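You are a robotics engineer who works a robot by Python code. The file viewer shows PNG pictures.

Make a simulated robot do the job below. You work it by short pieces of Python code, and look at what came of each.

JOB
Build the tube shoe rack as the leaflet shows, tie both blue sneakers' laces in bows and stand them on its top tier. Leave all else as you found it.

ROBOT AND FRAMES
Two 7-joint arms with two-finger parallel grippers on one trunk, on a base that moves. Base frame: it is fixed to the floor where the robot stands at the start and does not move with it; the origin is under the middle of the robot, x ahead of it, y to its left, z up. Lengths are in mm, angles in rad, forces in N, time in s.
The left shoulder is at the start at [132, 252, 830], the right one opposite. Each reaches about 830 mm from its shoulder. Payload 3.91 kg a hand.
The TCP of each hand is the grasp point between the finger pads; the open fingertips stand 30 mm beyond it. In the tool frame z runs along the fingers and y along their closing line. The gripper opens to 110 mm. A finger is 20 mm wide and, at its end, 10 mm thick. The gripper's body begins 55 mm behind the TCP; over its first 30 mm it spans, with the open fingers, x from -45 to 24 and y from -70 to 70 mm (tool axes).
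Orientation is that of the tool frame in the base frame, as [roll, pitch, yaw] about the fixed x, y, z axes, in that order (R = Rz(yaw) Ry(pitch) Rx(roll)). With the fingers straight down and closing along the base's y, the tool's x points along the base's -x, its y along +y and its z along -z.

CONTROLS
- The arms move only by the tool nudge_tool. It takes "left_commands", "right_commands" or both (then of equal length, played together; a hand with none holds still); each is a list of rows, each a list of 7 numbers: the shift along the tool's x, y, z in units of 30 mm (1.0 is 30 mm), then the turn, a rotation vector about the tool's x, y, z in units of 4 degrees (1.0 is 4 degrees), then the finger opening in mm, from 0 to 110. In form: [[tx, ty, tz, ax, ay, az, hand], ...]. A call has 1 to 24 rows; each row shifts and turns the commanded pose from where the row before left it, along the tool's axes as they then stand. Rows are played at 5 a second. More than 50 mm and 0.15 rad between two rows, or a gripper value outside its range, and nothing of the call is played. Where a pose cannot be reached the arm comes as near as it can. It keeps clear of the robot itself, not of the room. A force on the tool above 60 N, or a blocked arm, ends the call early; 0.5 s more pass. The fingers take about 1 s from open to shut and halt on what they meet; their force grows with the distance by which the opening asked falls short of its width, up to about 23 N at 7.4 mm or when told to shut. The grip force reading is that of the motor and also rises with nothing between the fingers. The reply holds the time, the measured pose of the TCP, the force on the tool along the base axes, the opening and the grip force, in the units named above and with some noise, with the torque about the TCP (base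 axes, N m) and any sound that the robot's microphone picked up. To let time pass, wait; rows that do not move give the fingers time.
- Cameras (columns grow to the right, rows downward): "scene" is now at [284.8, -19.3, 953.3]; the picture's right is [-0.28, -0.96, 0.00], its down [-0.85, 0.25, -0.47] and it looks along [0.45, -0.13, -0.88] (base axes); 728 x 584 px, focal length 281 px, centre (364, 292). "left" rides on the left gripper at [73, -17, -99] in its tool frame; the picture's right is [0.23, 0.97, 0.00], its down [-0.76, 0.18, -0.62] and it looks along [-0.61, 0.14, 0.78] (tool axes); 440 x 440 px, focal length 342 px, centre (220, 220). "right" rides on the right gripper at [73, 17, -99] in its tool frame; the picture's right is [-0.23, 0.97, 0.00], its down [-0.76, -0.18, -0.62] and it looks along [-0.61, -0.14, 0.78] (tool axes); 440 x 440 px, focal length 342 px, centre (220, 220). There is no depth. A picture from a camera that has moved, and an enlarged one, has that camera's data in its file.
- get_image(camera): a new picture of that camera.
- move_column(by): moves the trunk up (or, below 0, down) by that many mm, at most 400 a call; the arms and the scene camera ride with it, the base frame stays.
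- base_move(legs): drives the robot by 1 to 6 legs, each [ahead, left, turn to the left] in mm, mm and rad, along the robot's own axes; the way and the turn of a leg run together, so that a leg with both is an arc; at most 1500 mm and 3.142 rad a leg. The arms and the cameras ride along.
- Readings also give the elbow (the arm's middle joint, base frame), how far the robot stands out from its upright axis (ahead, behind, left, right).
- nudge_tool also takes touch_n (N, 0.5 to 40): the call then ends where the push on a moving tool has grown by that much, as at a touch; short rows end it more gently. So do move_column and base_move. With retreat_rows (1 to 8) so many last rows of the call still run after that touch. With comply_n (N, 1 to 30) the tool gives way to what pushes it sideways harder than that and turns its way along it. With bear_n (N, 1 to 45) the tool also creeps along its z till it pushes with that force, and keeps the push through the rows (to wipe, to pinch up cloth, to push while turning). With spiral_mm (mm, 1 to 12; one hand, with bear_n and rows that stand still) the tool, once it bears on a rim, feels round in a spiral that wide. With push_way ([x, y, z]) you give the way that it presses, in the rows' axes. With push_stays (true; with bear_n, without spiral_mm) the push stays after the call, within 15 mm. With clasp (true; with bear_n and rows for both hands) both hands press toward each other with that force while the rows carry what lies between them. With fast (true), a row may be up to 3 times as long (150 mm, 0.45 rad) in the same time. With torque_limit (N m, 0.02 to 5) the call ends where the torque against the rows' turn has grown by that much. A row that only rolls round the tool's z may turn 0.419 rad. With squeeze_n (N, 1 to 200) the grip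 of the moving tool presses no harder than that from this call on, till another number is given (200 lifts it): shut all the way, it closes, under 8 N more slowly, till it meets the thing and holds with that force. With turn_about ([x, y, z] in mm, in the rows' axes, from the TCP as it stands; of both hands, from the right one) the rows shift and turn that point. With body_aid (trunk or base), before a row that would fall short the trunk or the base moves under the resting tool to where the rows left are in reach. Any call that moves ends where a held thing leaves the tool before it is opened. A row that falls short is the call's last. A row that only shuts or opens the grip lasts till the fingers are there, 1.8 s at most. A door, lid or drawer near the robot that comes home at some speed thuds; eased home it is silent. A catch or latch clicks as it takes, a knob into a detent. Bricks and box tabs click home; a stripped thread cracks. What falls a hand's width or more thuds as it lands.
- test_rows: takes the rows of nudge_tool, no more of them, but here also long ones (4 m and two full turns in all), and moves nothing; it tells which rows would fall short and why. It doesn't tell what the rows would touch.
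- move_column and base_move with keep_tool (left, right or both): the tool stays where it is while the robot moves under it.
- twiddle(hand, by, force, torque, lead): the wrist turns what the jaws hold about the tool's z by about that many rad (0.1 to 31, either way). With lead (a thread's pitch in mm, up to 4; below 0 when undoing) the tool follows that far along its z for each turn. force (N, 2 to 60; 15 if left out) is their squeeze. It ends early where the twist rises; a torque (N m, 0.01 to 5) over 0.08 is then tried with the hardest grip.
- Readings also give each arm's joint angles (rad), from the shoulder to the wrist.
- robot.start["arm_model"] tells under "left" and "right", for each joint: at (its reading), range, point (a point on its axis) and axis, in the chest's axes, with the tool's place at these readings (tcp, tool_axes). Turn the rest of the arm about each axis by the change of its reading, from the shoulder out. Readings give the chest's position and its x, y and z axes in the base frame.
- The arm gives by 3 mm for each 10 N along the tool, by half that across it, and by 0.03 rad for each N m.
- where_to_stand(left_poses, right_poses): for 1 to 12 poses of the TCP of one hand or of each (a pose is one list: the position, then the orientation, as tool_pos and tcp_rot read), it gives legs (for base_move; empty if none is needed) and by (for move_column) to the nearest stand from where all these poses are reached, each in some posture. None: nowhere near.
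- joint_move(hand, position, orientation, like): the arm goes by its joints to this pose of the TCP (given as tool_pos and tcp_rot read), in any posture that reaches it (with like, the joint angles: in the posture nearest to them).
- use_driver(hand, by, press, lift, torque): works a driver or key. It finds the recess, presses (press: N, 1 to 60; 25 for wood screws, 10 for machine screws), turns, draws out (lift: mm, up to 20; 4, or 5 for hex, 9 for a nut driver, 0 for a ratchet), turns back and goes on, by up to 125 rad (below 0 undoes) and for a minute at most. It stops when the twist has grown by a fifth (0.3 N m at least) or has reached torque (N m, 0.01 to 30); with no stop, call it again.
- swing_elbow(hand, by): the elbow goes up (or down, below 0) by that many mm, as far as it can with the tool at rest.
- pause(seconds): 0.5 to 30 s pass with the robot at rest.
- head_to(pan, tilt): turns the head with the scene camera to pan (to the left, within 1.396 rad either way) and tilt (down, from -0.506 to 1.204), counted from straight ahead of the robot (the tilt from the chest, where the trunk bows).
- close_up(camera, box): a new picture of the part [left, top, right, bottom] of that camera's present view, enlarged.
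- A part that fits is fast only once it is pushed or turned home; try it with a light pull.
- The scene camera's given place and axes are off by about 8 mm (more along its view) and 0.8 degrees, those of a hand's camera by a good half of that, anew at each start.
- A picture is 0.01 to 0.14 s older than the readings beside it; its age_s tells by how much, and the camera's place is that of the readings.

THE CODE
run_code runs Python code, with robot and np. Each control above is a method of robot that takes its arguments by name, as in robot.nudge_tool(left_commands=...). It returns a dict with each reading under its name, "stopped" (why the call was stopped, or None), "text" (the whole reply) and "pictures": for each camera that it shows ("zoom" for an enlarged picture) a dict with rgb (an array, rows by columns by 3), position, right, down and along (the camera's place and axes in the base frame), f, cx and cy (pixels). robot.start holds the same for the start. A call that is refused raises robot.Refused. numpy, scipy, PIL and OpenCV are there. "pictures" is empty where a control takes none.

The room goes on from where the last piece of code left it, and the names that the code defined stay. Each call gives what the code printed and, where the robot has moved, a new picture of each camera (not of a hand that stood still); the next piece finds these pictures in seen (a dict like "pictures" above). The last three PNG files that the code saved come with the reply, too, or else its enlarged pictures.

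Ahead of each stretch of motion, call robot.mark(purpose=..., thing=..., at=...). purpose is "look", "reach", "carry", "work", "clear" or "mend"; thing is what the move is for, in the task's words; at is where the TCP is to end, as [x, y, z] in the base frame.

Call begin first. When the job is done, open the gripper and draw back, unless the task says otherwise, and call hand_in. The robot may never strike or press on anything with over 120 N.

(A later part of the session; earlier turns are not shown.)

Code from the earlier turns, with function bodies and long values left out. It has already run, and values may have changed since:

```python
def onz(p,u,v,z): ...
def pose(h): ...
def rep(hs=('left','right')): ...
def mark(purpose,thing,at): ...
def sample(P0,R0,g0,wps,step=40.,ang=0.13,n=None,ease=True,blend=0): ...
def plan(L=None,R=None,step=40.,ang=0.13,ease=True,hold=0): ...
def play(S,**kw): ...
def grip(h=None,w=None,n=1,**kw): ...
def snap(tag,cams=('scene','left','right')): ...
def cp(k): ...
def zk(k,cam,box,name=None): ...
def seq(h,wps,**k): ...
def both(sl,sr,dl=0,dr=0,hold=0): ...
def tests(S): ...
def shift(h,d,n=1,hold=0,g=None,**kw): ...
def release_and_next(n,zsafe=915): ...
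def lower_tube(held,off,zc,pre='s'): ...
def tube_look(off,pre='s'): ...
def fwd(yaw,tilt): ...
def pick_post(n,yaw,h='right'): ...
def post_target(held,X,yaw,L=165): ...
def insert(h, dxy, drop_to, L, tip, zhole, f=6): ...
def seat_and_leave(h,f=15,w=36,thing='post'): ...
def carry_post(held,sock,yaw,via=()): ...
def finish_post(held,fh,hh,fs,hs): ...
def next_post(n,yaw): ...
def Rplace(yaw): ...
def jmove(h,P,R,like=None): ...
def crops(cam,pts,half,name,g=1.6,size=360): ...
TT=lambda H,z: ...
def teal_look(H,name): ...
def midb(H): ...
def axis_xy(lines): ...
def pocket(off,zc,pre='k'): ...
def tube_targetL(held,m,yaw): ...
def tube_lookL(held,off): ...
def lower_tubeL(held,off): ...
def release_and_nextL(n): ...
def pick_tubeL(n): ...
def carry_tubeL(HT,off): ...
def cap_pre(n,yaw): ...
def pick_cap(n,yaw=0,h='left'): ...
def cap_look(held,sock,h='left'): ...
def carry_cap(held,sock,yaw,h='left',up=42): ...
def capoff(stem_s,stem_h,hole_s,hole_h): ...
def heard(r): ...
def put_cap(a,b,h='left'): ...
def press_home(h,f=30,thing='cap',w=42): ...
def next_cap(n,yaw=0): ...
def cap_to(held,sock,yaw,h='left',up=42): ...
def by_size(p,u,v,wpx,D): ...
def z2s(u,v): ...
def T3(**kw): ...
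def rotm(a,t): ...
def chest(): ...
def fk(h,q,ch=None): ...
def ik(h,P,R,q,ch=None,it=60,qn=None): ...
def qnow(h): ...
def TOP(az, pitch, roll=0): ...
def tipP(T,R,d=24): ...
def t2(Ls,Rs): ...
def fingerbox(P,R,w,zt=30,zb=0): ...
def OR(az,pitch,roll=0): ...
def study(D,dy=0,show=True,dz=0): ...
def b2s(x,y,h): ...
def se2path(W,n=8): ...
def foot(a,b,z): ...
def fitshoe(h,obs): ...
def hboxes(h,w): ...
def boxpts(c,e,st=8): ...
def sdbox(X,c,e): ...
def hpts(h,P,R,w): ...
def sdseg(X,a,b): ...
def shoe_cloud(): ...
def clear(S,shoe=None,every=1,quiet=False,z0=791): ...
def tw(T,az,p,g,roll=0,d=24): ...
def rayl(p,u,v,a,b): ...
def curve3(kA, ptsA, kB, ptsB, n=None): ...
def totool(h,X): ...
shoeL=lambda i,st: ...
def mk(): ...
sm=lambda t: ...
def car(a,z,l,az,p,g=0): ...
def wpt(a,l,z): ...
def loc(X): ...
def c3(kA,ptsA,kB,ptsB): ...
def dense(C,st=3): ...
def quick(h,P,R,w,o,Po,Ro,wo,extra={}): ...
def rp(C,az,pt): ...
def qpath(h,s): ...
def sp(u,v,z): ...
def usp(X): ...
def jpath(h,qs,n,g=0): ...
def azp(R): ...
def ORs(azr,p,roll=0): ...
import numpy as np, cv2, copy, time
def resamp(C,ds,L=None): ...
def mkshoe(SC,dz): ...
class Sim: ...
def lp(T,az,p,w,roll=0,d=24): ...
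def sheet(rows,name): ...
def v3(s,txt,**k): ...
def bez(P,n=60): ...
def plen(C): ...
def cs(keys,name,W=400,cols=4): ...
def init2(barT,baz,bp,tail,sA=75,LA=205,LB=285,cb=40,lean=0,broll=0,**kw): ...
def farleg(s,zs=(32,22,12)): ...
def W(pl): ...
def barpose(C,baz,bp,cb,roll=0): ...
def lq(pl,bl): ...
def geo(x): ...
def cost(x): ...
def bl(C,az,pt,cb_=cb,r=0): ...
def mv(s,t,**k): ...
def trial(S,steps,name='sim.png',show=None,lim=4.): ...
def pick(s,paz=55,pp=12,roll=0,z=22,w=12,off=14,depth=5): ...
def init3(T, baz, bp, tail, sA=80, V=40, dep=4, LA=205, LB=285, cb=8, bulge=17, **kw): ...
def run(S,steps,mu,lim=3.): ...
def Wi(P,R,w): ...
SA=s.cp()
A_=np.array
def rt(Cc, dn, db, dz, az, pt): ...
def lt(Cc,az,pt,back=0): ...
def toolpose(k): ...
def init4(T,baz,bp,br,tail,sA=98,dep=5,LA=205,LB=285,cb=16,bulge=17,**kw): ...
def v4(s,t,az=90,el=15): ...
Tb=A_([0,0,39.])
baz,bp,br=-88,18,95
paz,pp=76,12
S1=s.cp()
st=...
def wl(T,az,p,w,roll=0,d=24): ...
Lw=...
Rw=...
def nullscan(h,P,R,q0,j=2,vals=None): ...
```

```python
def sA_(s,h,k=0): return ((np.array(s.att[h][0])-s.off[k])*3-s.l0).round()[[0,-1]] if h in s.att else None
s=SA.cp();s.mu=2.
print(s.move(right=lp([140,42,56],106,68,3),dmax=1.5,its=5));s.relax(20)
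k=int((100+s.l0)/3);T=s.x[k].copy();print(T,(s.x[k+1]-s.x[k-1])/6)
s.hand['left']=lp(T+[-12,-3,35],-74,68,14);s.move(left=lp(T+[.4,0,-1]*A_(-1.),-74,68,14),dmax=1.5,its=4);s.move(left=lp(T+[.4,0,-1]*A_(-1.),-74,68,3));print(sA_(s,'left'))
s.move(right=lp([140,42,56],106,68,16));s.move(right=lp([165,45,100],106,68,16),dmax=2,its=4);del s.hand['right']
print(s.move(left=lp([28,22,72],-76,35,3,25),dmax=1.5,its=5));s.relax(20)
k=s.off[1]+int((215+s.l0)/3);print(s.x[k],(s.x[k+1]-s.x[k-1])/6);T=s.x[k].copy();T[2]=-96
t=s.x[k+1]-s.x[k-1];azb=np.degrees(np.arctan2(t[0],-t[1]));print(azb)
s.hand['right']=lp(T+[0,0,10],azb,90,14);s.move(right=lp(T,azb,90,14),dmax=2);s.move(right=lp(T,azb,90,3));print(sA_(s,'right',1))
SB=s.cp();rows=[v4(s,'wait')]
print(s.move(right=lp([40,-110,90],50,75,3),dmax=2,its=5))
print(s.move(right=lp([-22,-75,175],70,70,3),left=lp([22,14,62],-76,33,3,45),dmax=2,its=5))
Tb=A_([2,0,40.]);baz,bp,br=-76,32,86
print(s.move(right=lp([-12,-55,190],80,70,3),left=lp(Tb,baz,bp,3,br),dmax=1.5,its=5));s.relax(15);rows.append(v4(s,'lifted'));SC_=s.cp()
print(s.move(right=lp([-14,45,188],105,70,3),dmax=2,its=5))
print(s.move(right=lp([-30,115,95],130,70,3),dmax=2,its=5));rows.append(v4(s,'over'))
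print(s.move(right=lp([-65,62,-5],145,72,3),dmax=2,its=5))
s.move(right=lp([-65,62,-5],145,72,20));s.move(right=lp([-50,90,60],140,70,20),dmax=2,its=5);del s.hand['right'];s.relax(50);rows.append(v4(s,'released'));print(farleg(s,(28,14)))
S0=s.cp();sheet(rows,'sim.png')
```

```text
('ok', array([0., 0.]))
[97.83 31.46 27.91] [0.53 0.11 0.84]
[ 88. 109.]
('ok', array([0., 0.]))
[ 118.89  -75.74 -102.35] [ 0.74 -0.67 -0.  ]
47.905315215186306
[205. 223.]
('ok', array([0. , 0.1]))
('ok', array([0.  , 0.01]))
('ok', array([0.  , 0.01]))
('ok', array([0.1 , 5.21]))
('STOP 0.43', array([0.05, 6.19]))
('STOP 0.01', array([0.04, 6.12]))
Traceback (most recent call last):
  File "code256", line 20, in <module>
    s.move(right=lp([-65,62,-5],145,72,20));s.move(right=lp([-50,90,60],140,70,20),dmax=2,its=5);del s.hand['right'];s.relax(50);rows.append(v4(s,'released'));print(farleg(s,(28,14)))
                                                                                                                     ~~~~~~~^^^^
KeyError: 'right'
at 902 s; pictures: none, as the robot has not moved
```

```python
s=SC_.cp();rows=rows[:2]
print(s.move(right=lp([-12,35,168],105,70,3),dmax=2,its=5))
print(s.move(right=lp([-18,100,115],125,70,3),dmax=2,its=5));rows.append(v4(s,'over'))
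print(s.move(right=lp([-35,105,40],135,70,3),dmax=2,its=5))
print(s.move(right=lp([-65,62,-5],145,72,3),dmax=2,its=5))
s.move(right=lp([-65,62,-5],145,72,20));s.move(right=lp([-50,90,60],140,70,20),dmax=2,its=5);del s.hand['right'];s.relax(50);rows.append(v4(s,'released'));print(farleg(s,(28,14)))
S0=s.cp();sheet(rows,'sim.png')
```

```text
('ok', array([0.04, 4.09]))
('STOP 0.41', array([0.04, 6.13]))
('STOP 0.02', array([0.01, 6.28]))
('STOP 0.01', array([0.01, 6.26]))
Traceback (most recent call last):
  File "code257", line 7, in <module>
    s.move(right=lp([-65,62,-5],145,72,20));s.move(right=lp([-50,90,60],140,70,20),dmax=2,its=5);del s.hand['right'];s.relax(50);rows.append(v4(s,'released'));print(farleg(s,(28,14)))
                                                                                                                     ~~~~~~~^^^^
KeyError: 'right'
at 902 s; pictures: none, as the robot has not moved
```

```python
def vb(s,t): return [s.view(0,5,txt=t,sc=1.3,W=330,cen=(0,0,85)),s.view(0,89,sc=1.3,W=330),s.view(90,0,sc=1.3,W=330,cen=(0,0,85)),s.view(180,10,sc=1.3,W=330,cen=(0,0,85))]
sheet([v4(SB,'wait'),vb(SC_,'lifted'),vb(s,'stop')],'sim.png')
```

```text
at 902 s; pictures: sim.png
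```

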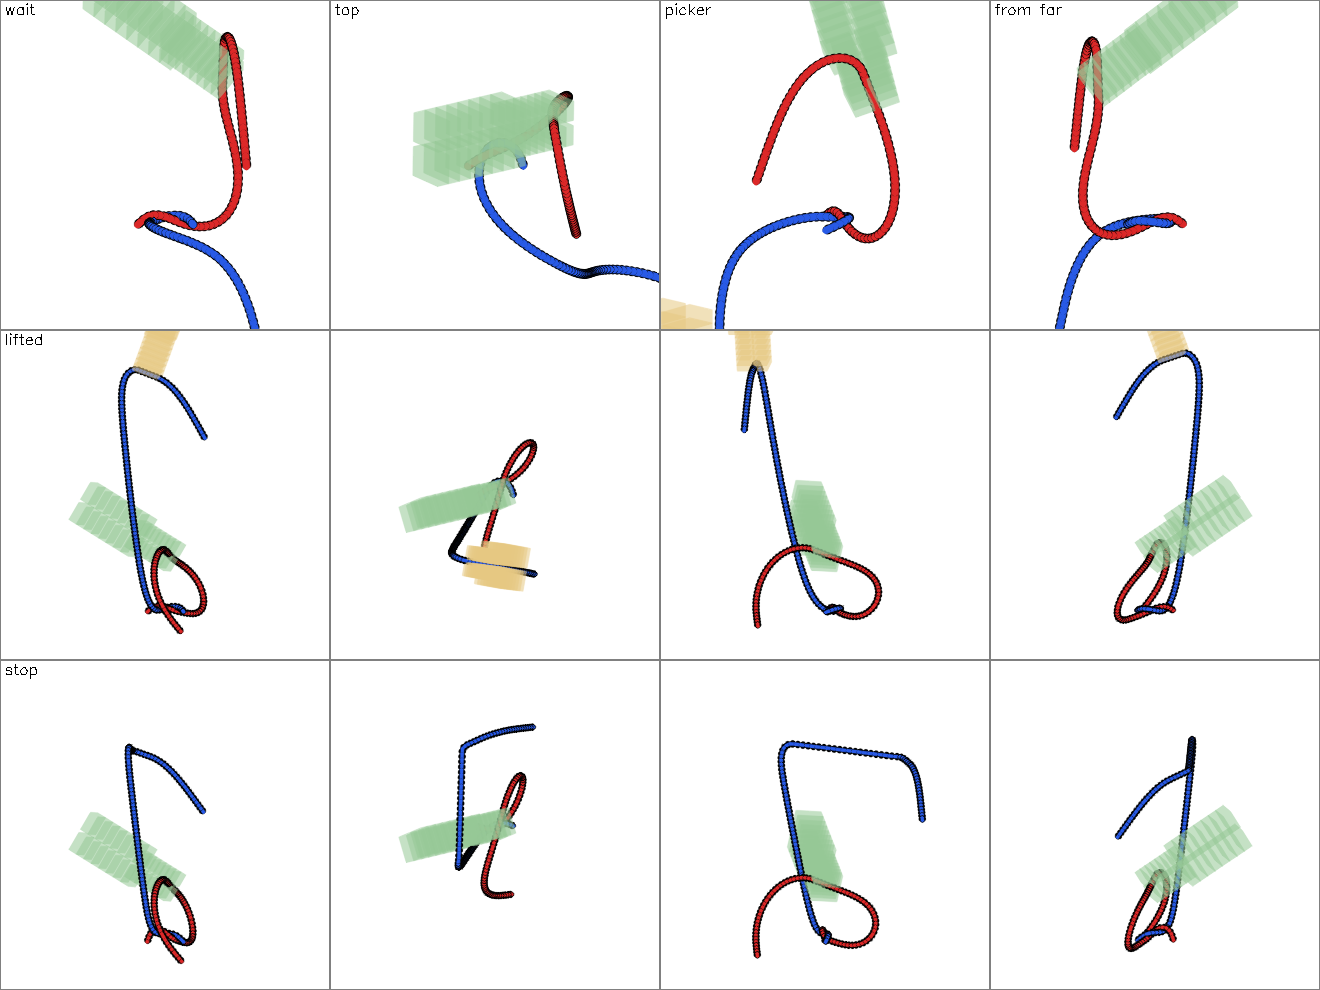

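```python
s=SA.cp();s.mu=2.
print(s.move(right=lp([153,46,45],106,72,3),dmax=1.5,its=5));s.relax(20)
k=int((100+s.l0)/3);T=s.x[k].copy();print(T,(s.x[k+1]-s.x[k-1])/6)
s.hand['left']=lp(T+[-14,-3,35],-74,64,14);s.move(left=lp(T+[-.4,0,1],-74,64,14),dmax=1.5,its=4);s.move(left=lp(T+[-.4,0,1],-74,64,3));print(sA_(s,'left'))
s.move(right=lp([153,46,45],106,72,16));s.move(right=lp([175,45,100],106,68,16),dmax=2,its=4);del s.hand['right']
print(s.move(left=lp([32,22,72],-76,35,3,25),dmax=1.5,its=5));s.relax(10)
k=s.off[1]+int((215+s.l0)/3);T=s.x[k].copy();T[2]=-96
s.hand['right']=lp(T+[0,0,10],azb,90,14);s.move(right=lp(T,azb,90,14),dmax=2);s.move(right=lp(T,azb,90,3));print(sA_(s,'right',1))
SB=s.cp()
print(s.move(right=lp([40,-110,90],50,75,3),dmax=2,its=5))
print(s.move(right=lp([0,-85,170],70,70,3),left=lp([22,14,62],-76,27,3,45),dmax=2,its=5))
Tb=A_([2,0,41.]);baz,bp,br=-76,20,84
print(s.move(right=lp([12,-55,188],85,70,3),left=lp(Tb,baz,bp,3,br),dmax=1.5,its=5));s.relax(10);rows=[vb(s,'lifted')];SC_=s.cp()
print(s.move(right=lp([8,40,180],110,70,3),dmax=2,its=5))
print(s.move(right=lp([-12,110,115],130,70,3),dmax=2,its=5));rows.append(vb(s,'over'))
print(s.move(right=lp([-35,110,40],138,70,3),dmax=2,its=5))
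print(s.move(right=lp([-65,62,-5],145,72,3),dmax=2,its=5))
s.move(right=lp([-65,62,-5],145,72,20));s.move(right=lp([-50,90,60],140,70,20),dmax=2,its=5);del s.hand['right'];s.relax(50);rows.append(v4(s,'released'));print(farleg(s,(28,14)))
S0=s.cp();sheet(rows,'sim.png')
```

```text
('ok', array([0., 0.]))
[105.23  33.76  21.79] [0.73 0.17 0.66]
[ 88. 106.]
('ok', array([0., 0.]))
[205. 223.]
('ok', array([0. , 0.1]))
('ok', array([0.  , 0.01]))
('ok', array([0.1 , 0.01]))
('ok', array([0. , 0.1]))
('ok', array([0.  , 0.63]))
('ok', array([0.  , 0.13]))
('ok', array([0.  , 0.05]))
[(151, [-39.0, 17.0, 26.0]), (166, [-40.0, 18.0, 11.0])]
at 902 s; pictures: sim.png
```

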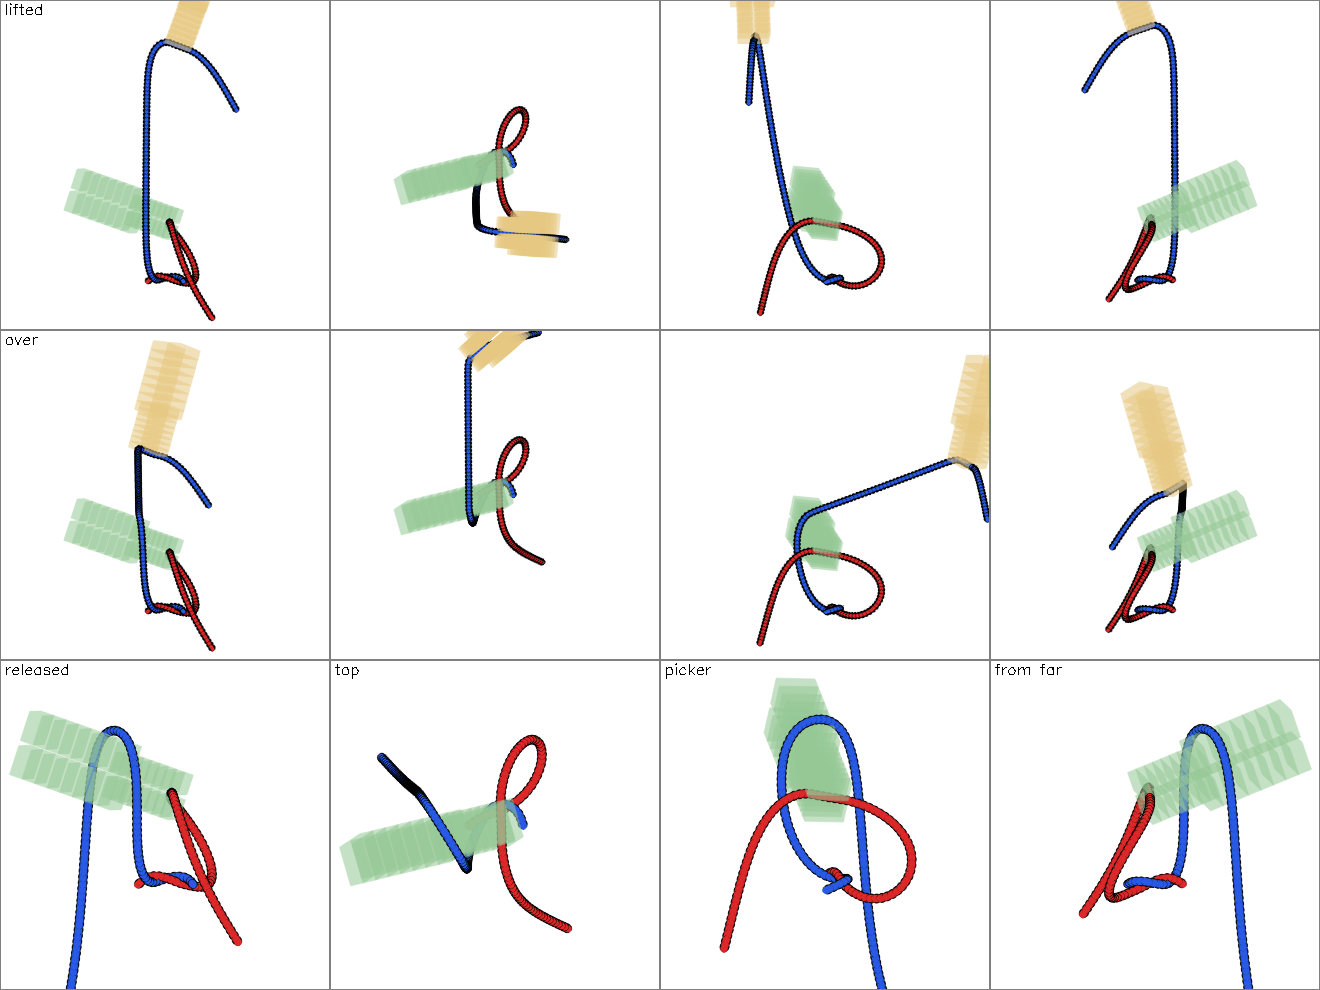

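```python
s=SB.cp()
s.move(right=lp([45,-110,90],50,75,3),dmax=2,its=5)
s.move(right=lp([25,-85,170],70,70,3),left=lp([26,14,62],-76,27,3,45),dmax=2,its=5)
Tb=A_([-3,-2,40.]);baz,bp,br=-78,20,84
print(s.move(right=lp([48,-50,182],85,70,3),left=lp(Tb,baz,bp,3,br),dmax=1.5,its=5))
print(s.move(right=lp([46,35,176],110,70,3),dmax=2,its=5))
print(s.move(right=lp([18,115,115],130,70,3),dmax=2,its=5));print(s.move(right=lp([0,130,40],138,70,3),dmax=2,its=5));SD=s.cp();rows=[];SS={}
for nm,T in {'L':[-58,70,-15],'M':[-32,72,-5]}.items():
    s=SD.cp();s.move(right=lp(T,145,72,3),dmax=2,its=5)
    s.move(right=lp(T,145,72,20));s.move(right=lp(A_(T)+[10,30,60],140,70,20),dmax=2,its=5);del s.hand['right'];s.relax(50);rows.append(v4(s,nm));print(farleg(s,(28,14)));SS[nm]=s
sheet(rows,'sim.png')
```

```text
('ok', array([0.12, 0.01]))
('ok', array([0.  , 0.08]))
('ok', array([0.  , 0.22]))
('ok', array([0.  , 0.07]))
[(124, [-12.0, 26.0, 26.0]), (139, [-16.0, 30.0, 12.0])]
[(124, [-8.0, 26.0, 25.0]), (139, [-13.0, 31.0, 12.0])]
at 902 s; pictures: sim.png
```

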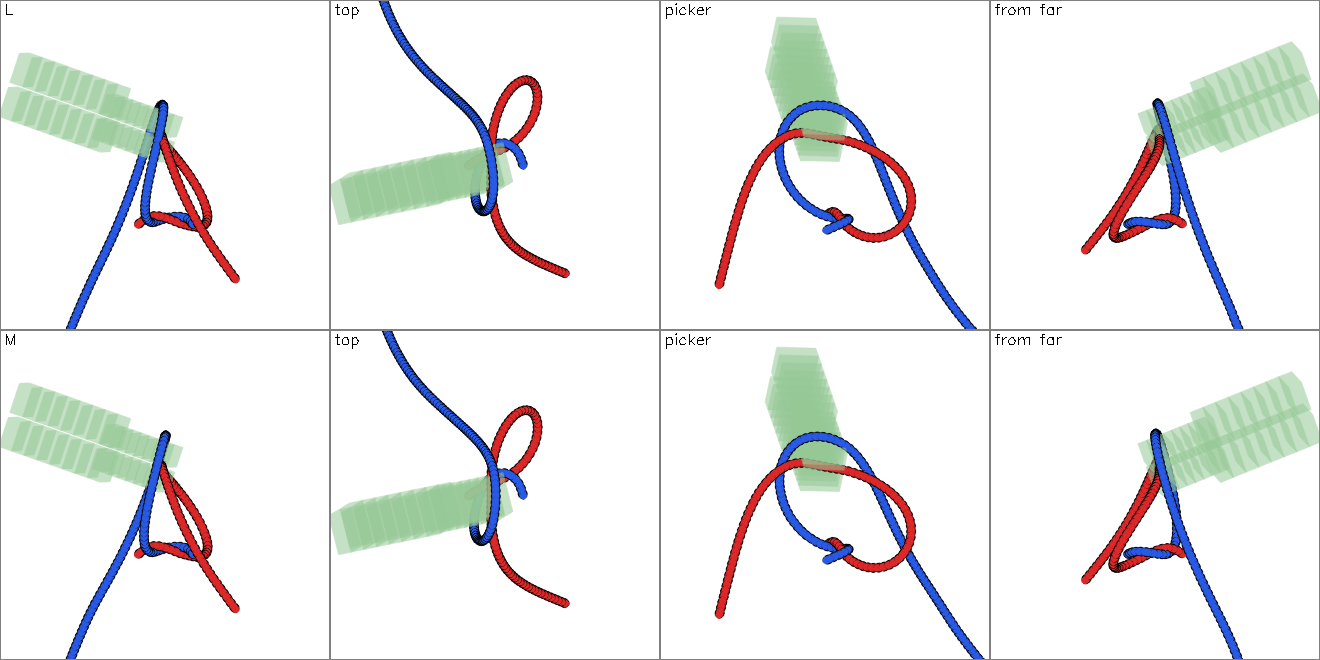

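```python
s=SS['L'].cp();paz,pp=68,15
Tp=pick(s,paz,pp,0,z=14,w=10,depth=4,off=3);S1=s.cp();print(np.round(lq(s.hand['right'],s.hand['left']),1))
EX=[((A_([-4,0,38.]),-80,42,br),(A_([3,20,12.]),76,14,0)),
    ((A_([-15,0,32.]),-84,76,br),(A_([11,17,11.]),84,16,0)),
    ((A_([-20,7,36.]),-86,82,br),(A_([14,7,12.]),90,25,0)),
    ((A_([-18,16,35.]),-86,78,br),(A_([22,-14,11.]),100,42,0)),
    ((A_([-40,14,22.]),-86,75,45),(A_([48,-18,8.]),95,35,0)),
    ((A_([-62,0,10.]),-86,75,0),(A_([85,-3,8.]),90,10,0))]
rng=np.random.default_rng(1);t0=time.time()
for i in range(9):
    S=S1.cp();mu=[2,1,1.5,2.5,2,2,1.5,2,1.2][i];f=[1,1,.6,1,1.6,.6,1.6,1,1][i];S.Kb=S.Kb*f;S.Hb=S.Hb*f
    dl,dr=rng.normal(0,2.5,(2,3))*(i>0)
    st=[((L[0]+dl,)+L[1:],(R[0]+dr,)+R[1:]) for L,R in EX]
    o,s2=run(S,st,mu);print(mu,f,dl.round(),dr.round(),o)
print(time.time()-t0)
```

```text
pick ('ok', array([0.03, 0.  ])) ('ok', array([0.05, 0.  ])) ('ok', array([0.44, 0.06])) ('ok', array([0.43, 0.02])) [-15.  29.  15.] [130 133 136 139]
[ 0.7 67.2 11.1 29.3]
2 1 [0. 0. 0.] [-0.  0.  0.] [0.07, 0.22, 0.14, 0.23, 0.11, 0.07]
1 1 [-1.  1.  1.] [1. 0. 1.] [0.12, 0.15, 0.26, 0.21, 0.09, 0.19]
1.5 0.6 [-2. -0. -1.] [ 1.  0. -1.] [0.13, 0.13, 0.06, 0.13, 0.09, 0.2]
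2.5 1 [-2. -1.  0.] [-1.  3.  3.] [0.06, 0.23, 0.2, 0.12, 0.04, 0.06]
2 1.6 [-7. -5. -0.] [-1.  1.  1.] [0.09, 0.88, 0.8, 0.67, 0.96, 0.08]
2 0.6 [ 5. -3. -1.] [5. 2. 2.] [0.08, 0.22, 0.1, 0.28, 0.28, 0.15]
1.5 1.6 [-1. -4.  0.] [ 0. -3. -2.] [0.09, 0.33, 0.17, 0.15, 0.06, 0.05]
2 1 [-0. -2. -0.] [ 0.  0. -1.] [0.08, 0.27, 0.17, 0.22, 0.1, 0.11]
1.2 1 [1. 2. 1.] [-2.  2. -1.] [0.06, 0.23, 0.13, 0.23, 0.07, 0.09]
223.30342602729797
at 902 s; pictures: none, as the robot has not moved
```

```python
CMD={}
S=plan(L=[wl([45,22,95],-70,66,18),wl([76,25,66],-74,64,16)],R=[wl([120,64,52],98,64,0),wl([141,43,48],106,70,0)],step=22)
clear(S);print(len(S['left']));print(tests(S))
```

```text
arms 118.5@11  | fingers 48.3@11 rtipb/tipa | hand-arm 101.7@11 ldark | hands 51.7@11 ldark/dark | l_armz 302.4@11  | l_bench 218.1@11 cam | l_jmarg 54.8@0  | l_shoe 124.2@11 cam | l_tipbench 158.2@11 tipa | l_tipshoe 80.1@11 tipa | r_armz 270.1@0  | r_bench 181.8@0 cam | r_jmarg 47.3@11  | r_shoe 162.6@0 body | r_tipbench 135.6@0 tipa | r_tipshoe 87.9@0 tipa | rack 92.8@9 rcam
12
every row is in reach
True
at 902 s; pictures: scene
```

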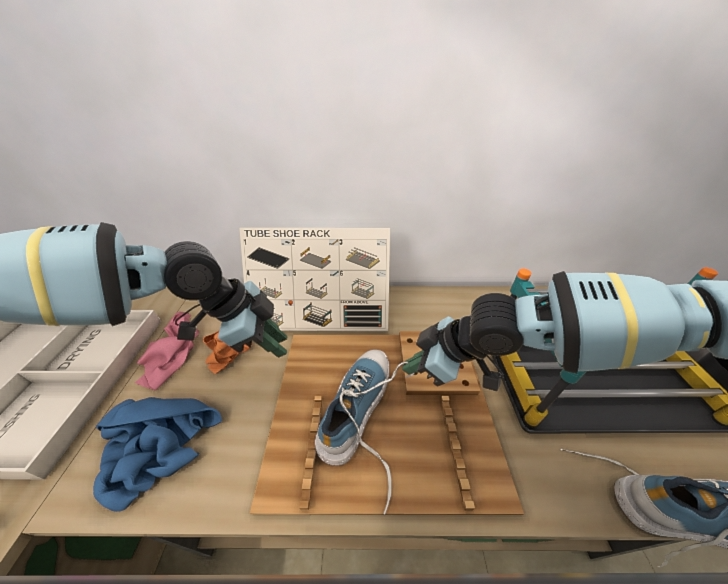

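```python
zk('r2b','scene',(300,385,470,521),'r2b.png')
mark('reach','left sneaker\'s short lace',S['left'][-1][0])
r=play(S);rep()
snap('r3');zk('r3z','scene',(330,335,470,447),'r3z.png');zk('r3lz','left',(120,60,320,260),'r3lz.png')
```

```text
left P [720.6  272.74 981.3 ] z [-0.074, -0.431, -0.899] y [0.985, -0.173, 0.001] F [-0.41  0.3  -0.1 ] T [0.05, 0.01, 0.02] w 16.7 gf 0.1 q [1.81, 0.28, -1.94, 1.69, 1.8, -0.79, -0.46]
right P [703.76 189.46 961.3 ] z [0.062, 0.329, -0.942] y [-0.986, 0.167, -0.006] F [ 0.31  0.19 -0.7 ] T [-0.0, -0.01, 0.01] w 2.7 gf 23.3 q [1.86, 0.73, -2.06, 2.05, 1.48, -0.82, -0.1]
t 904.7 stopped None []
at 908 s; pictures: scene, right, left, r2b.png, r3z.png, r3lz.png
```

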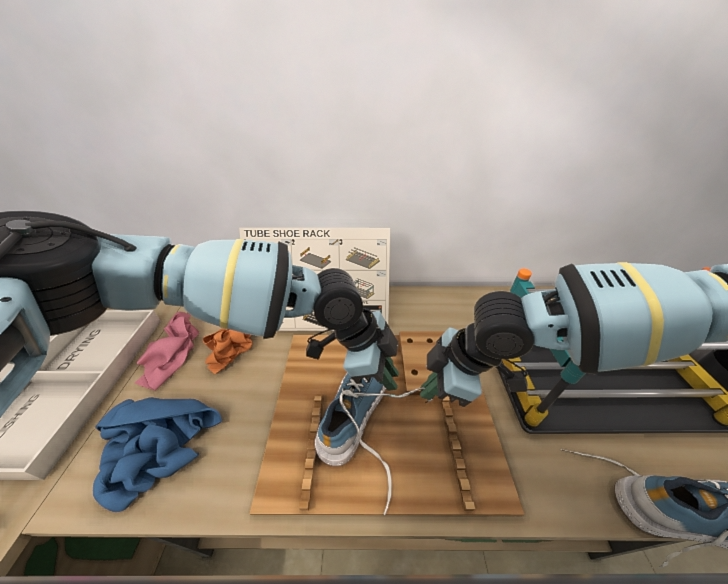

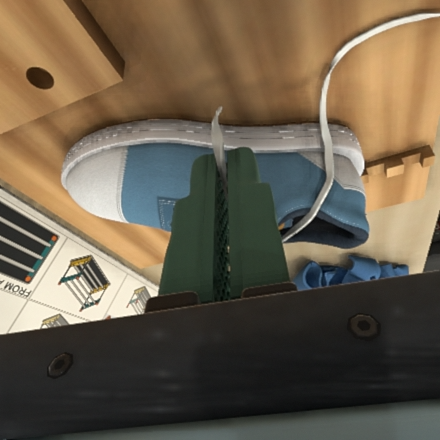

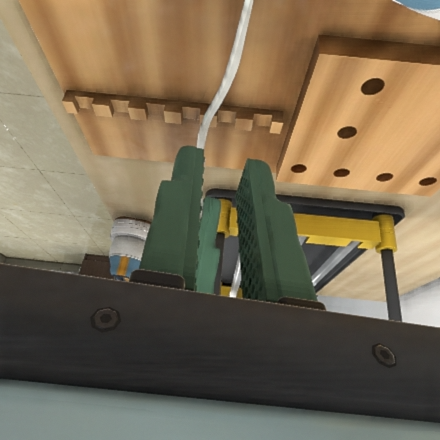

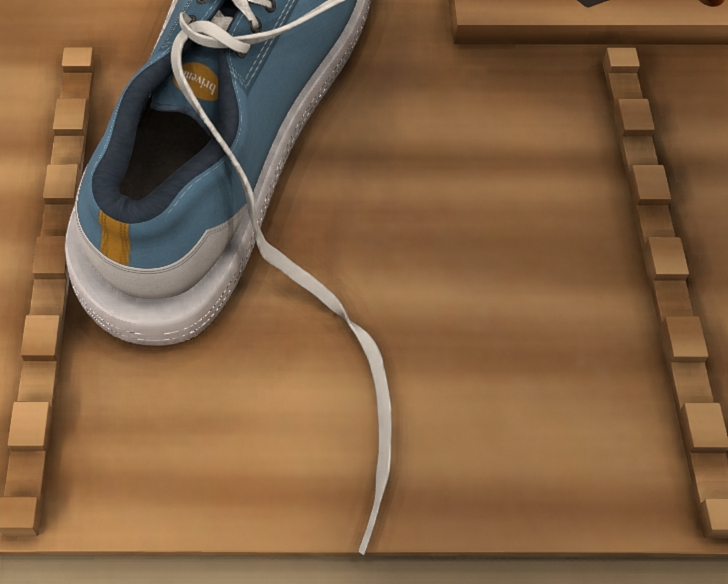

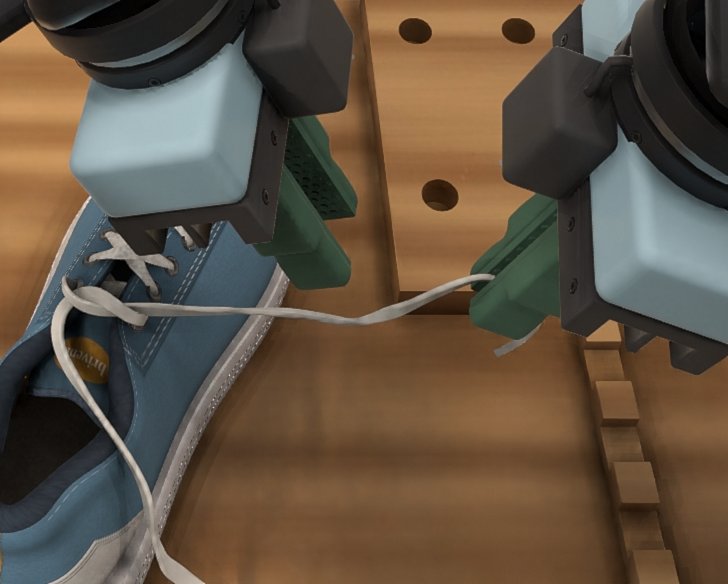

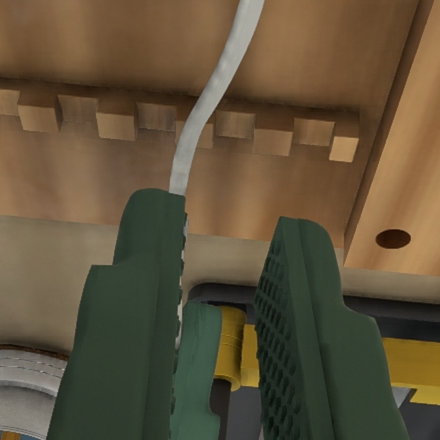

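```python
A3=c3('r3l',[(248,3),(243,30),(235,62),(222,92),(208,114),(202,135),(201,146)],'r3z',[(140,308),(200,311),(260,310),(320,316),(358,321),(400,309),(440,291),(470,280),(492,277)])
print(np.array([usp(a) for a in A3]))
print(np.array([totool('left',a) for a in A3]))
ex=sp(12,3,3);Pr,Rr=pose('right');pad=Pr+24*Rr[:,2]
print('pad',usp(pad), 'A tip',usp(T3(r3z=(496,354),r3r=(220,107))[0]),np.linalg.norm(T3(r3z=(496,354),r3r=(220,107))[0]-pad))
sA3=np.linalg.norm(A3[0]-ex)+np.r_[0,np.cumsum(np.linalg.norm(np.diff(A3,axis=0),axis=1))];print(sA3, 'to pad',np.linalg.norm(A3[-1]-(pad-10*Rr[:,0]))+10)
B3=c3('r3r',[(285,240),(312,214),(329,180),(326,140),(324,95),(332,62),(355,41),(400,22),(438,15)],'r2b',[(180,40),(177,75),(205,120),(235,165),(252,205),(262,245),(300,278),(340,308),(370,345),(384,400),(383,470),(363,553)])
print(B3.round())
Bb=np.array([onz(cp('r2b'),*uv,793) for uv in [(262,245),(300,278),(340,308),(370,345),(384,400),(383,470),(363,553)]]);print(Bb.round())
```

```text
res [0.0, 0.2, 0.2, 0.0, 0.0, 0.2, 0.0]
[[ 42.   13.    5.5]
 [ 52.1  17.1   7. ]
 [ 65.5  21.2  10. ]
 [ 78.3  21.9  16.9]
 [ 86.4  19.4  25.9]
 [ 98.5  22.2  29.1]
 [103.   24.2  32.4]]
[[61.44 -3.09 62.18]
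 [51.09 -1.99 65.59]
 [37.15 -1.76 69.05]
 [22.88 -4.63 68.23]
 [12.55 -9.19 63.33]
 [ 0.04 -9.83 65.81]
 [-5.77 -9.16 65.01]]
pad [142.6  42.9  45.7] A tip [146.1  43.8   6.3] 39.59498358687035
[ 31.74  42.69  57.06  71.63  83.95  96.71 102.61] to pad 48.35778041775495
res [0.8, 0.6, 0.0, 0.6, 0.6, 0.2, 0.8, 0.2, 0.6]
[[710. 360. 888.]
 [682. 340. 882.]
 [662. 325. 864.]
 [655. 318. 829.]
 [648. 296. 803.]
 [637. 278. 791.]
 [618. 268. 790.]
 [588. 266. 791.]
 [562. 273. 790.]]
[[671. 321. 793.]
 [656. 303. 793.]
 [642. 284. 793.]
 [626. 270. 793.]
 [604. 265. 793.]
 [577. 267. 793.]
 [548. 278. 793.]]
at 908 s; pictures: none, as the robot has not moved
```

```python
for kw,k in ((dict(r3z=(496,354),r3r=(220,107)),'r3r'),(dict(r1s=(608,191),r0r=(216,102)),'r0r')):
    X,e=T3(**kw)[:2];P,R=toolpose(k);print(e,((X-P)@R).round(1))
zk('r3rz','right',(170,80,270,180),'r3rz.png')
Bfull=np.vstack([sp(-13,-5,4),B3[:6],B3[6:],[[551,278,792]]]);print(plen(Bfull),np.r_[0,np.cumsum(np.linalg.norm(np.diff(Bfull,axis=0),axis=1))].round())
```

```text
[0.2, 0.2] [16.3  4.1 58.5]
[0.9, 0.9] [18.5  2.  58. ]
274.22673131388854 [  0.  22.  58.  88. 124. 160. 184. 205. 235. 262. 274.]
at 911 s; pictures: r3rz.png
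```

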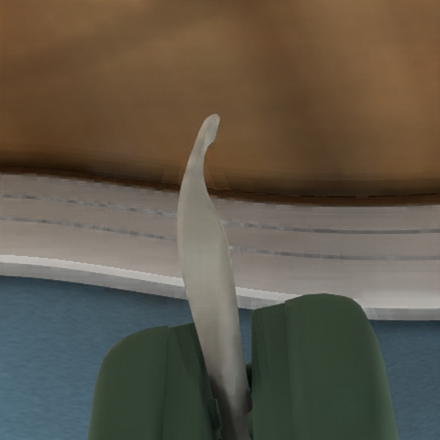

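```python
Pl,Rl=pose('left')
Pt=Pl+Rl@A_([2.,-9.5,41.])
S=plan(L=[(Pl+Rl@A_([1.5,-9,20.]),Rl,16),(Pt,Rl,14)],step=14);clear(S)
mark('reach','left sneaker\'s short lace',Pt)
r=play(S);rep(['left'])
snap('r4');zk('r4z','scene',(360,360,440,424),'r4z.png');zk('r4lz','left',(170,90,290,210),'r4lz.png')
```

```text
arms 101.1@4  | fingers 31.2@4 rtipb/tipa | hand-arm 89.4@4 rdark | hands 33.9@4 rdark/dark | l_armz 265.4@4  | l_bench 181.2@4 cam | l_jmarg 57.6@4  | l_shoe 84.4@4 cam | l_tipbench 121.2@4 tipb | l_tipshoe 69.2@4 tipa | rack 118.9@4 rarm
left P [708.61 256.24 944.1 ] z [-0.074, -0.431, -0.899] y [0.985, -0.173, 0.001] F [ 0.15 -0.4   1.3 ] T [0.02, -0.03, 0.0] w 14.1 gf 0.1 q [1.76, 0.22, -1.99, 1.66, 1.74, -0.72, -0.42]
t 913.0 stopped None []
at 914 s; pictures: scene, left, r4z.png, r4lz.png
```

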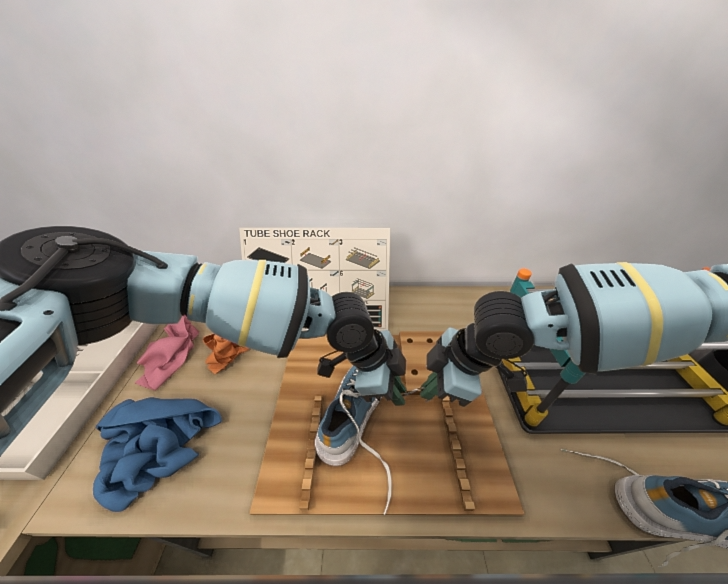

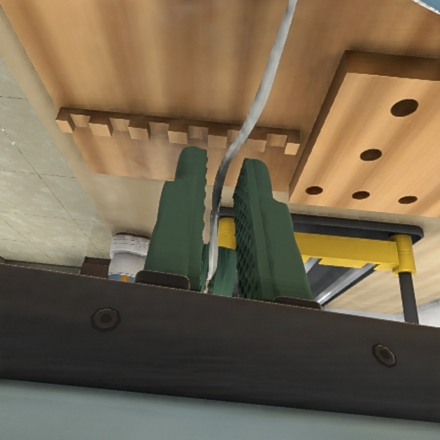

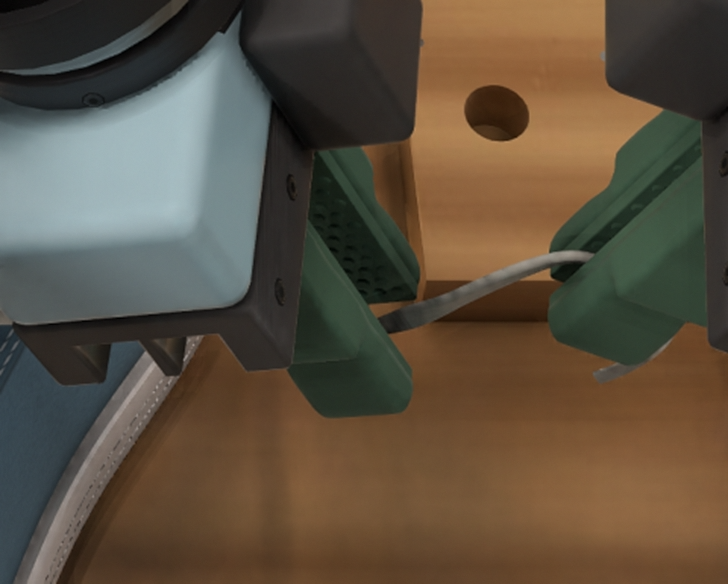

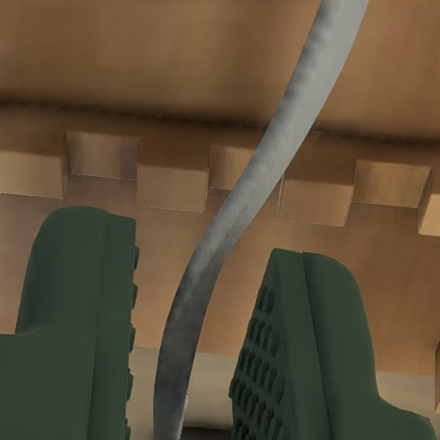

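```python
X=c3('r4z',[(385,324),(400,319),(420,313),(450,300),(490,281),(530,264)],'r4l',[(250,120),(238,143),(226,160),(219,180),(215,205),(214,235),(213,262),(208,290)])
print(np.array([totool('left',a) for a in X]))
X=c3('r3l',[(235,62),(222,92),(208,114),(202,135),(201,146)],'r4l',[(290,10),(275,60),(262,97),(250,120),(238,143),(226,160),(219,180),(215,205),(214,235),(213,262)])
print(np.array([totool('left',a) for a in X]))
# check on known finger corners
print(totool('left',T3(r4z=(418,298),r4lz=(232,395))[0]))
```

```text
res [0.0, 0.0, 0.2, 0.2, 0.2, 0.2]
[[ -5.51  -0.33  23.63]
 [ -9.34  -0.14  22.38]
 [-13.77   0.63  22.21]
 [-21.09   1.93  20.16]
 [-30.44   3.89  17.98]
 [-39.72   5.63  15.84]]
res [0.2, 0.2, 0.0, 0.0, 0.0]
[[37.16  7.17 28.38]
 [21.64  4.83 31.43]
 [12.28 -0.15 23.05]
 [ 0.07 -0.77 24.63]
 [-7.11  0.04 26.6 ]]
[-10.09   8.49  29.42]
at 914 s; pictures: none, as the robot has not moved
```

```python
mark('reach','left sneaker\'s short lace',pose('left')[0])
grip('left',0);rep(['left'])
PB=A_([608,266,793.]);RB=OR(4,90)
Pr,Rr=pose('right')
sr=seq('right',[(Pr,Rr,16),(Pr-Rr[:,2]*35+[0,-8,0],Rr,16),(A_([640,215,940.]),OR(40,82),16),(PB+[0,0,68],RB,15)],step=30)
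sl=seq('left',[wl([75,26,50],-75,52,0,8),wl([34,22,70],-76,35,0,25)],step=16)
S=both(sl,sr,dl=3);clear(S);print(len(S['left']));tests(S)
```

```text
left P [708.6  256.46 943.9 ] z [-0.074, -0.431, -0.899] y [0.985, -0.173, 0.001] F [-0.22 -0.01  0.3 ] T [0.01, 0.02, -0.02] w 2.5 gf 23.0 q [1.76, 0.22, -2.0, 1.66, 1.74, -0.72, -0.42]
t 914.4 stopped None []
arms 110.3@0  | fingers 42.5@0 rtipa/tipb | hand-arm 79.9@12 ldark | hands 44.0@3 rdark/dark | l_armz 236.8@12  | l_bench 140.2@12 cam | l_jmarg 56.8@0  | l_shoe 83.8@8 body | l_tipbench 121.2@2 tipb | l_tipshoe 60.8@7 tipb | r_armz 202.0@12  | r_bench 125.0@12 body | r_jmarg 30.9@6  | r_shoe 40.5@12 body | r_tipbench 40.0@12 tipa | r_tipshoe 56.3@12 tipa | rack 86.4@1 rcam
13
every row is in reach
at 916 s; pictures: scene, left
```

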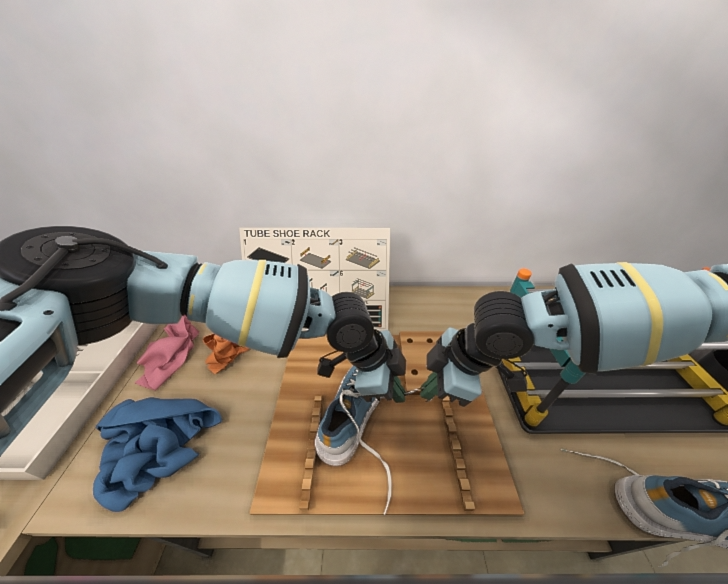

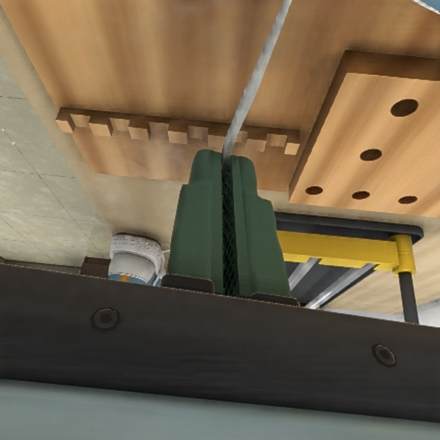

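```python
mark('clear','left sneaker\'s short lace',Pr-Rr[:,2]*35)
grip('right',16)
RB=OR(6,84,-6)
print(RB[:,2],quick('right',PB-RB[:,2]*27,RB,15,'left',*wl([34,22,70],-76,35,3,25)))
RB=OR(6,90)
print(quick('right',PB-RB[:,2]*27,RB,15,'left',*wl([34,22,70],-76,35,3,25)))
sr=seq('right',[(Pr-Rr[:,2]*35+[0,-8,0],Rr,16),(A_([640,215,940.]),OR(40,82),16),(PB+[0,0,68],RB,15)],step=28)
sl=seq('left',[wl([75,26,50],-75,52,0,8),wl([34,22,70],-76,35,0,25)],step=14)
S=both(sl,sr,dl=2);clear(S)
mark('reach','left sneaker\'s long lace',PB+[0,0,68])
r=play(S);rep()
snap('r5');zk('r5z','scene',(300,335,440,447),'r5z.png')
```

```text
[ 0.1   0.01 -0.99] {'ofing': 85.0, 'obody': 96.4, 'shoe': 35.6}
{'ofing': 67.4, 'obody': 86.3, 'shoe': 24.1}
arms 111.4@0  | fingers 43.9@0 ltipb/tipa | hand-arm 79.9@12 ldark | hands 47.2@0 rdark/dark | l_armz 236.8@12  | l_bench 140.2@12 cam | l_jmarg 56.8@0  | l_shoe 83.8@7 body | l_tipbench 121.2@1 tipb | l_tipshoe 60.8@6 tipb | r_armz 202.0@12  | r_bench 125.0@12 body | r_jmarg 30.9@6  | r_shoe 41.4@12 body | r_tipbench 40.0@12 tipa | r_tipshoe 56.4@12 tipa | rack 86.6@1 rcam
left P [737.73 319.56 979.3 ] z [-0.173, -0.8, -0.575] y [0.835, -0.429, 0.345] F [-0.77  0.24  0.6 ] T [0.0, 0.0, -0.01] w 2.5 gf 22.8 q [1.39, 0.58, -1.56, 1.64, 2.1, -0.78, -1.56]
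right P [608.06 263.3  860.1 ] z [0.003, -0.004, -1.0] y [-0.105, 0.994, -0.005] F [-0.34  0.7   0.  ] T [0.01, -0.0, -0.03] w 15.5 gf 0.0 q [1.56, 0.32, -2.03, 2.0, 1.17, -1.2, 1.69]
t 919.6 stopped None []
at 920 s; pictures: scene, right, left, r5z.png
```

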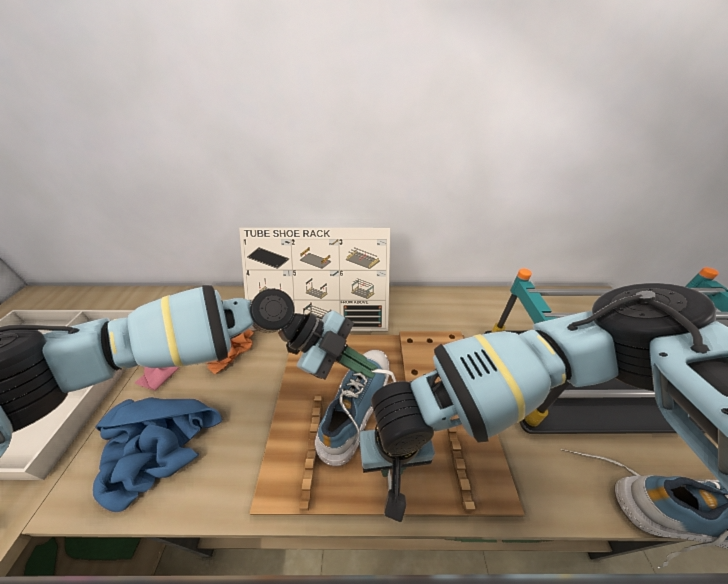

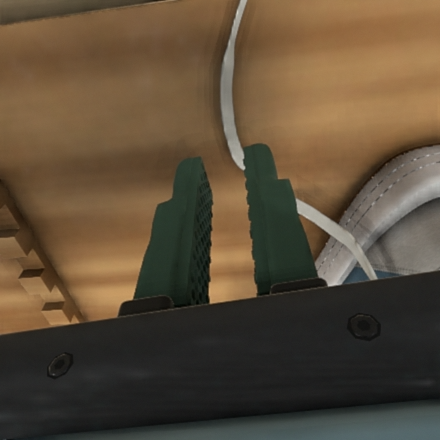

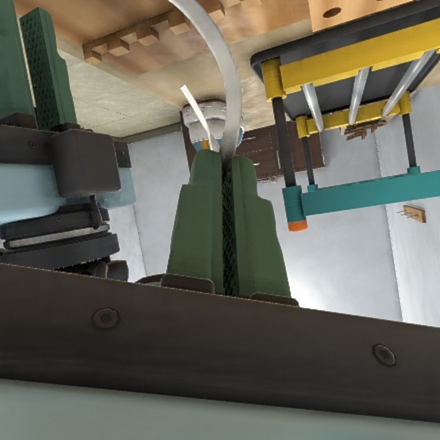

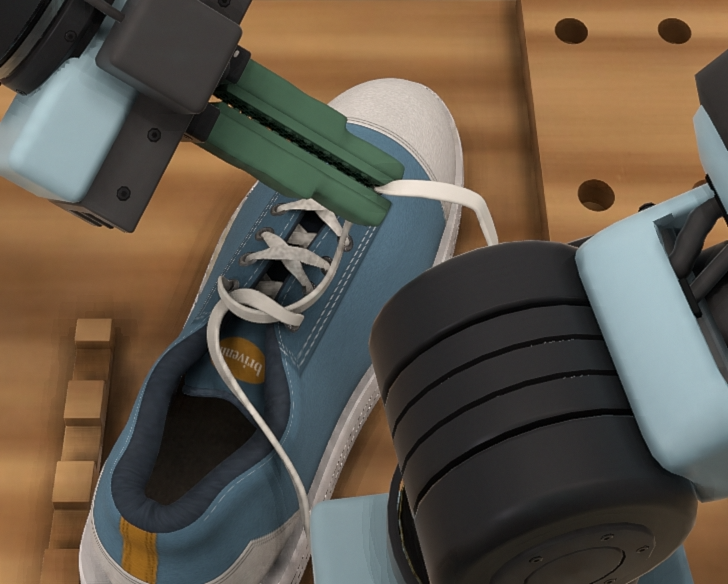

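```python
X=np.array([onz(cp('r5r'),*uv,793) for uv in [(243,3),(234,35),(227,75),(227,115),(235,148),(243,167),(303,208),(345,237)]]);print(X.round(1))
j=np.interp(606,X[:,0],X[:,1]);print(j)
Pr,Rr=pose('right')
mark('reach','left sneaker\'s long lace',[606,j,820])
r=play(plan(R=[(A_([606,j,830.]),RB,15)],step=16))
r=shift('right',A_([0,0,-14.]),n=3,touch_n=3);rep(['right'])
snap('r6',('right',));zk('r6rz','right',(170,90,290,210),'r6rz.png')
```

```text
[[552.2 275.9 793. ]
 [563.5 271.2 793. ]
 [579.5 266.4 793. ]
 [598.3 264.4 793. ]
 [616.6 266.7 793. ]
 [628.5 270.  793. ]
 [660.6 303.5 793. ]
 [687.1 331.  793. ]]
265.36609578344843
STOPPED: stopped in row 3 (right hand): the force on the tool changed by as much as was asked; the commanded pose now lies on the row's line, as far along as the tool got
right P [606.14 263.2  818.9 ] z [0.002, -0.004, -1.0] y [-0.111, 0.994, -0.005] F [-0.69  0.43  0.6 ] T [-0.03, 0.03, 0.01] w 15.4 gf 0.1 q [1.47, 0.3, -2.06, 1.91, 1.09, -1.16, 1.67]
t 922.3 stopped stopped in row 3 (right hand): the force on the tool changed by as much as was asked; the commanded pose now lies on the row's line, as far along as the tool got []
at 923 s; pictures: scene, right, r6rz.png
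```

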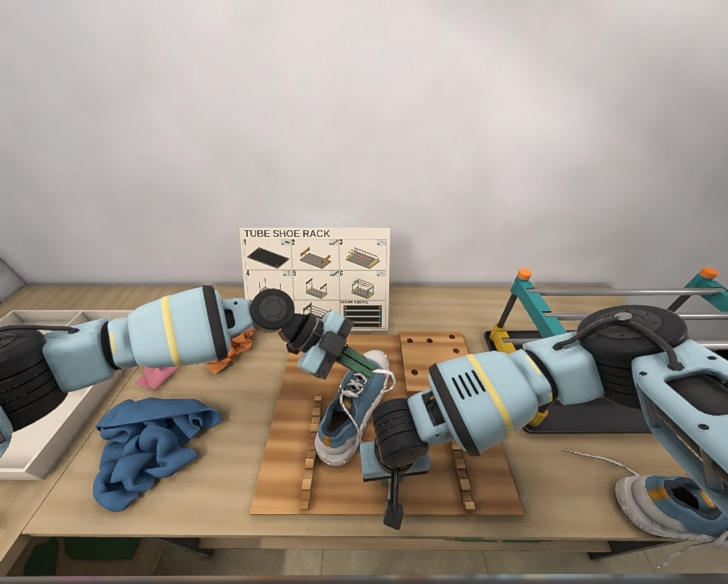

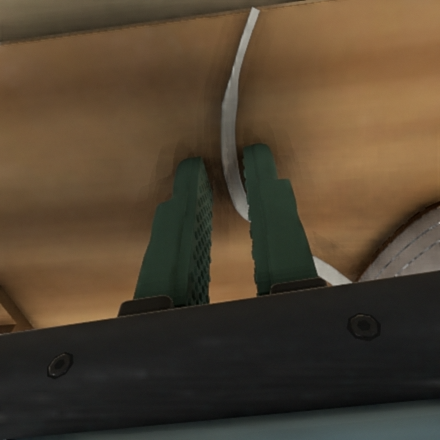

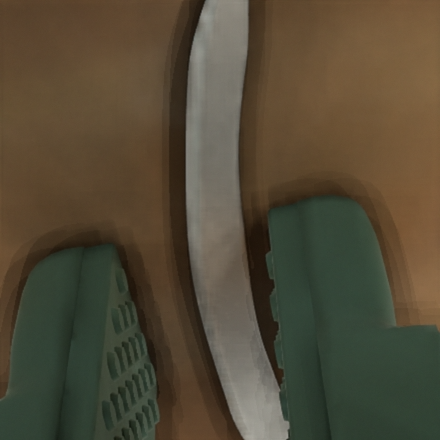

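```python
grip('right',0);rep(['right']);CMD={}
Tb=A_([-3,-2,41.]);baz,bp,br=-78,21,84
Pr,Rr=pose('right')
sr=seq('right',[(Pr+[0,0,35],Rr,0),wl([60,-110,70],45,78,0),wl([20,-85,165],70,70,0),wl([18,-62,180],85,70,0)],step=26)
sl=seq('left',[wl([24,14,62],-77,28,0,50),wl(Tb,baz,bp,0,br)],step=10,ang=.1)
S=both(sl,sr,dl=len(sr)-len(sl)+3);clear(S);print(len(sl),len(sr),len(S['left']));tests(S)
```

```text
right P [607.57 263.2  818.5 ] z [0.002, -0.004, -1.0] y [-0.111, 0.994, -0.005] F [0.49 0.11 0.5 ] T [-0.0, -0.01, -0.01] w 2.6 gf 22.8 q [1.47, 0.3, -2.06, 1.91, 1.09, -1.15, 1.67]
t 923.1 stopped None []
arms 141.7@4  | fingers 88.9@9 rtipb/finb | hand-arm 70.7@0 ltipb | hands 58.7@5 rdark/body | l_armz 161.7@17  | l_bench 103.9@17 body | l_jmarg 4.0@17  | l_shoe 63.1@14 body | l_tipbench 129.7@17 tipb | l_tipshoe 30.7@17 tipb | r_armz 173.0@0  | r_bench 95.6@0 body | r_jmarg 35.9@9  | r_shoe 30.2@0 body | r_tipbench 10.9@0 tipa | r_tipshoe 53.7@4 tipa | rack 80.9@0 rarm
12 15 18
every row is in reach
at 923 s; pictures: scene, right
```

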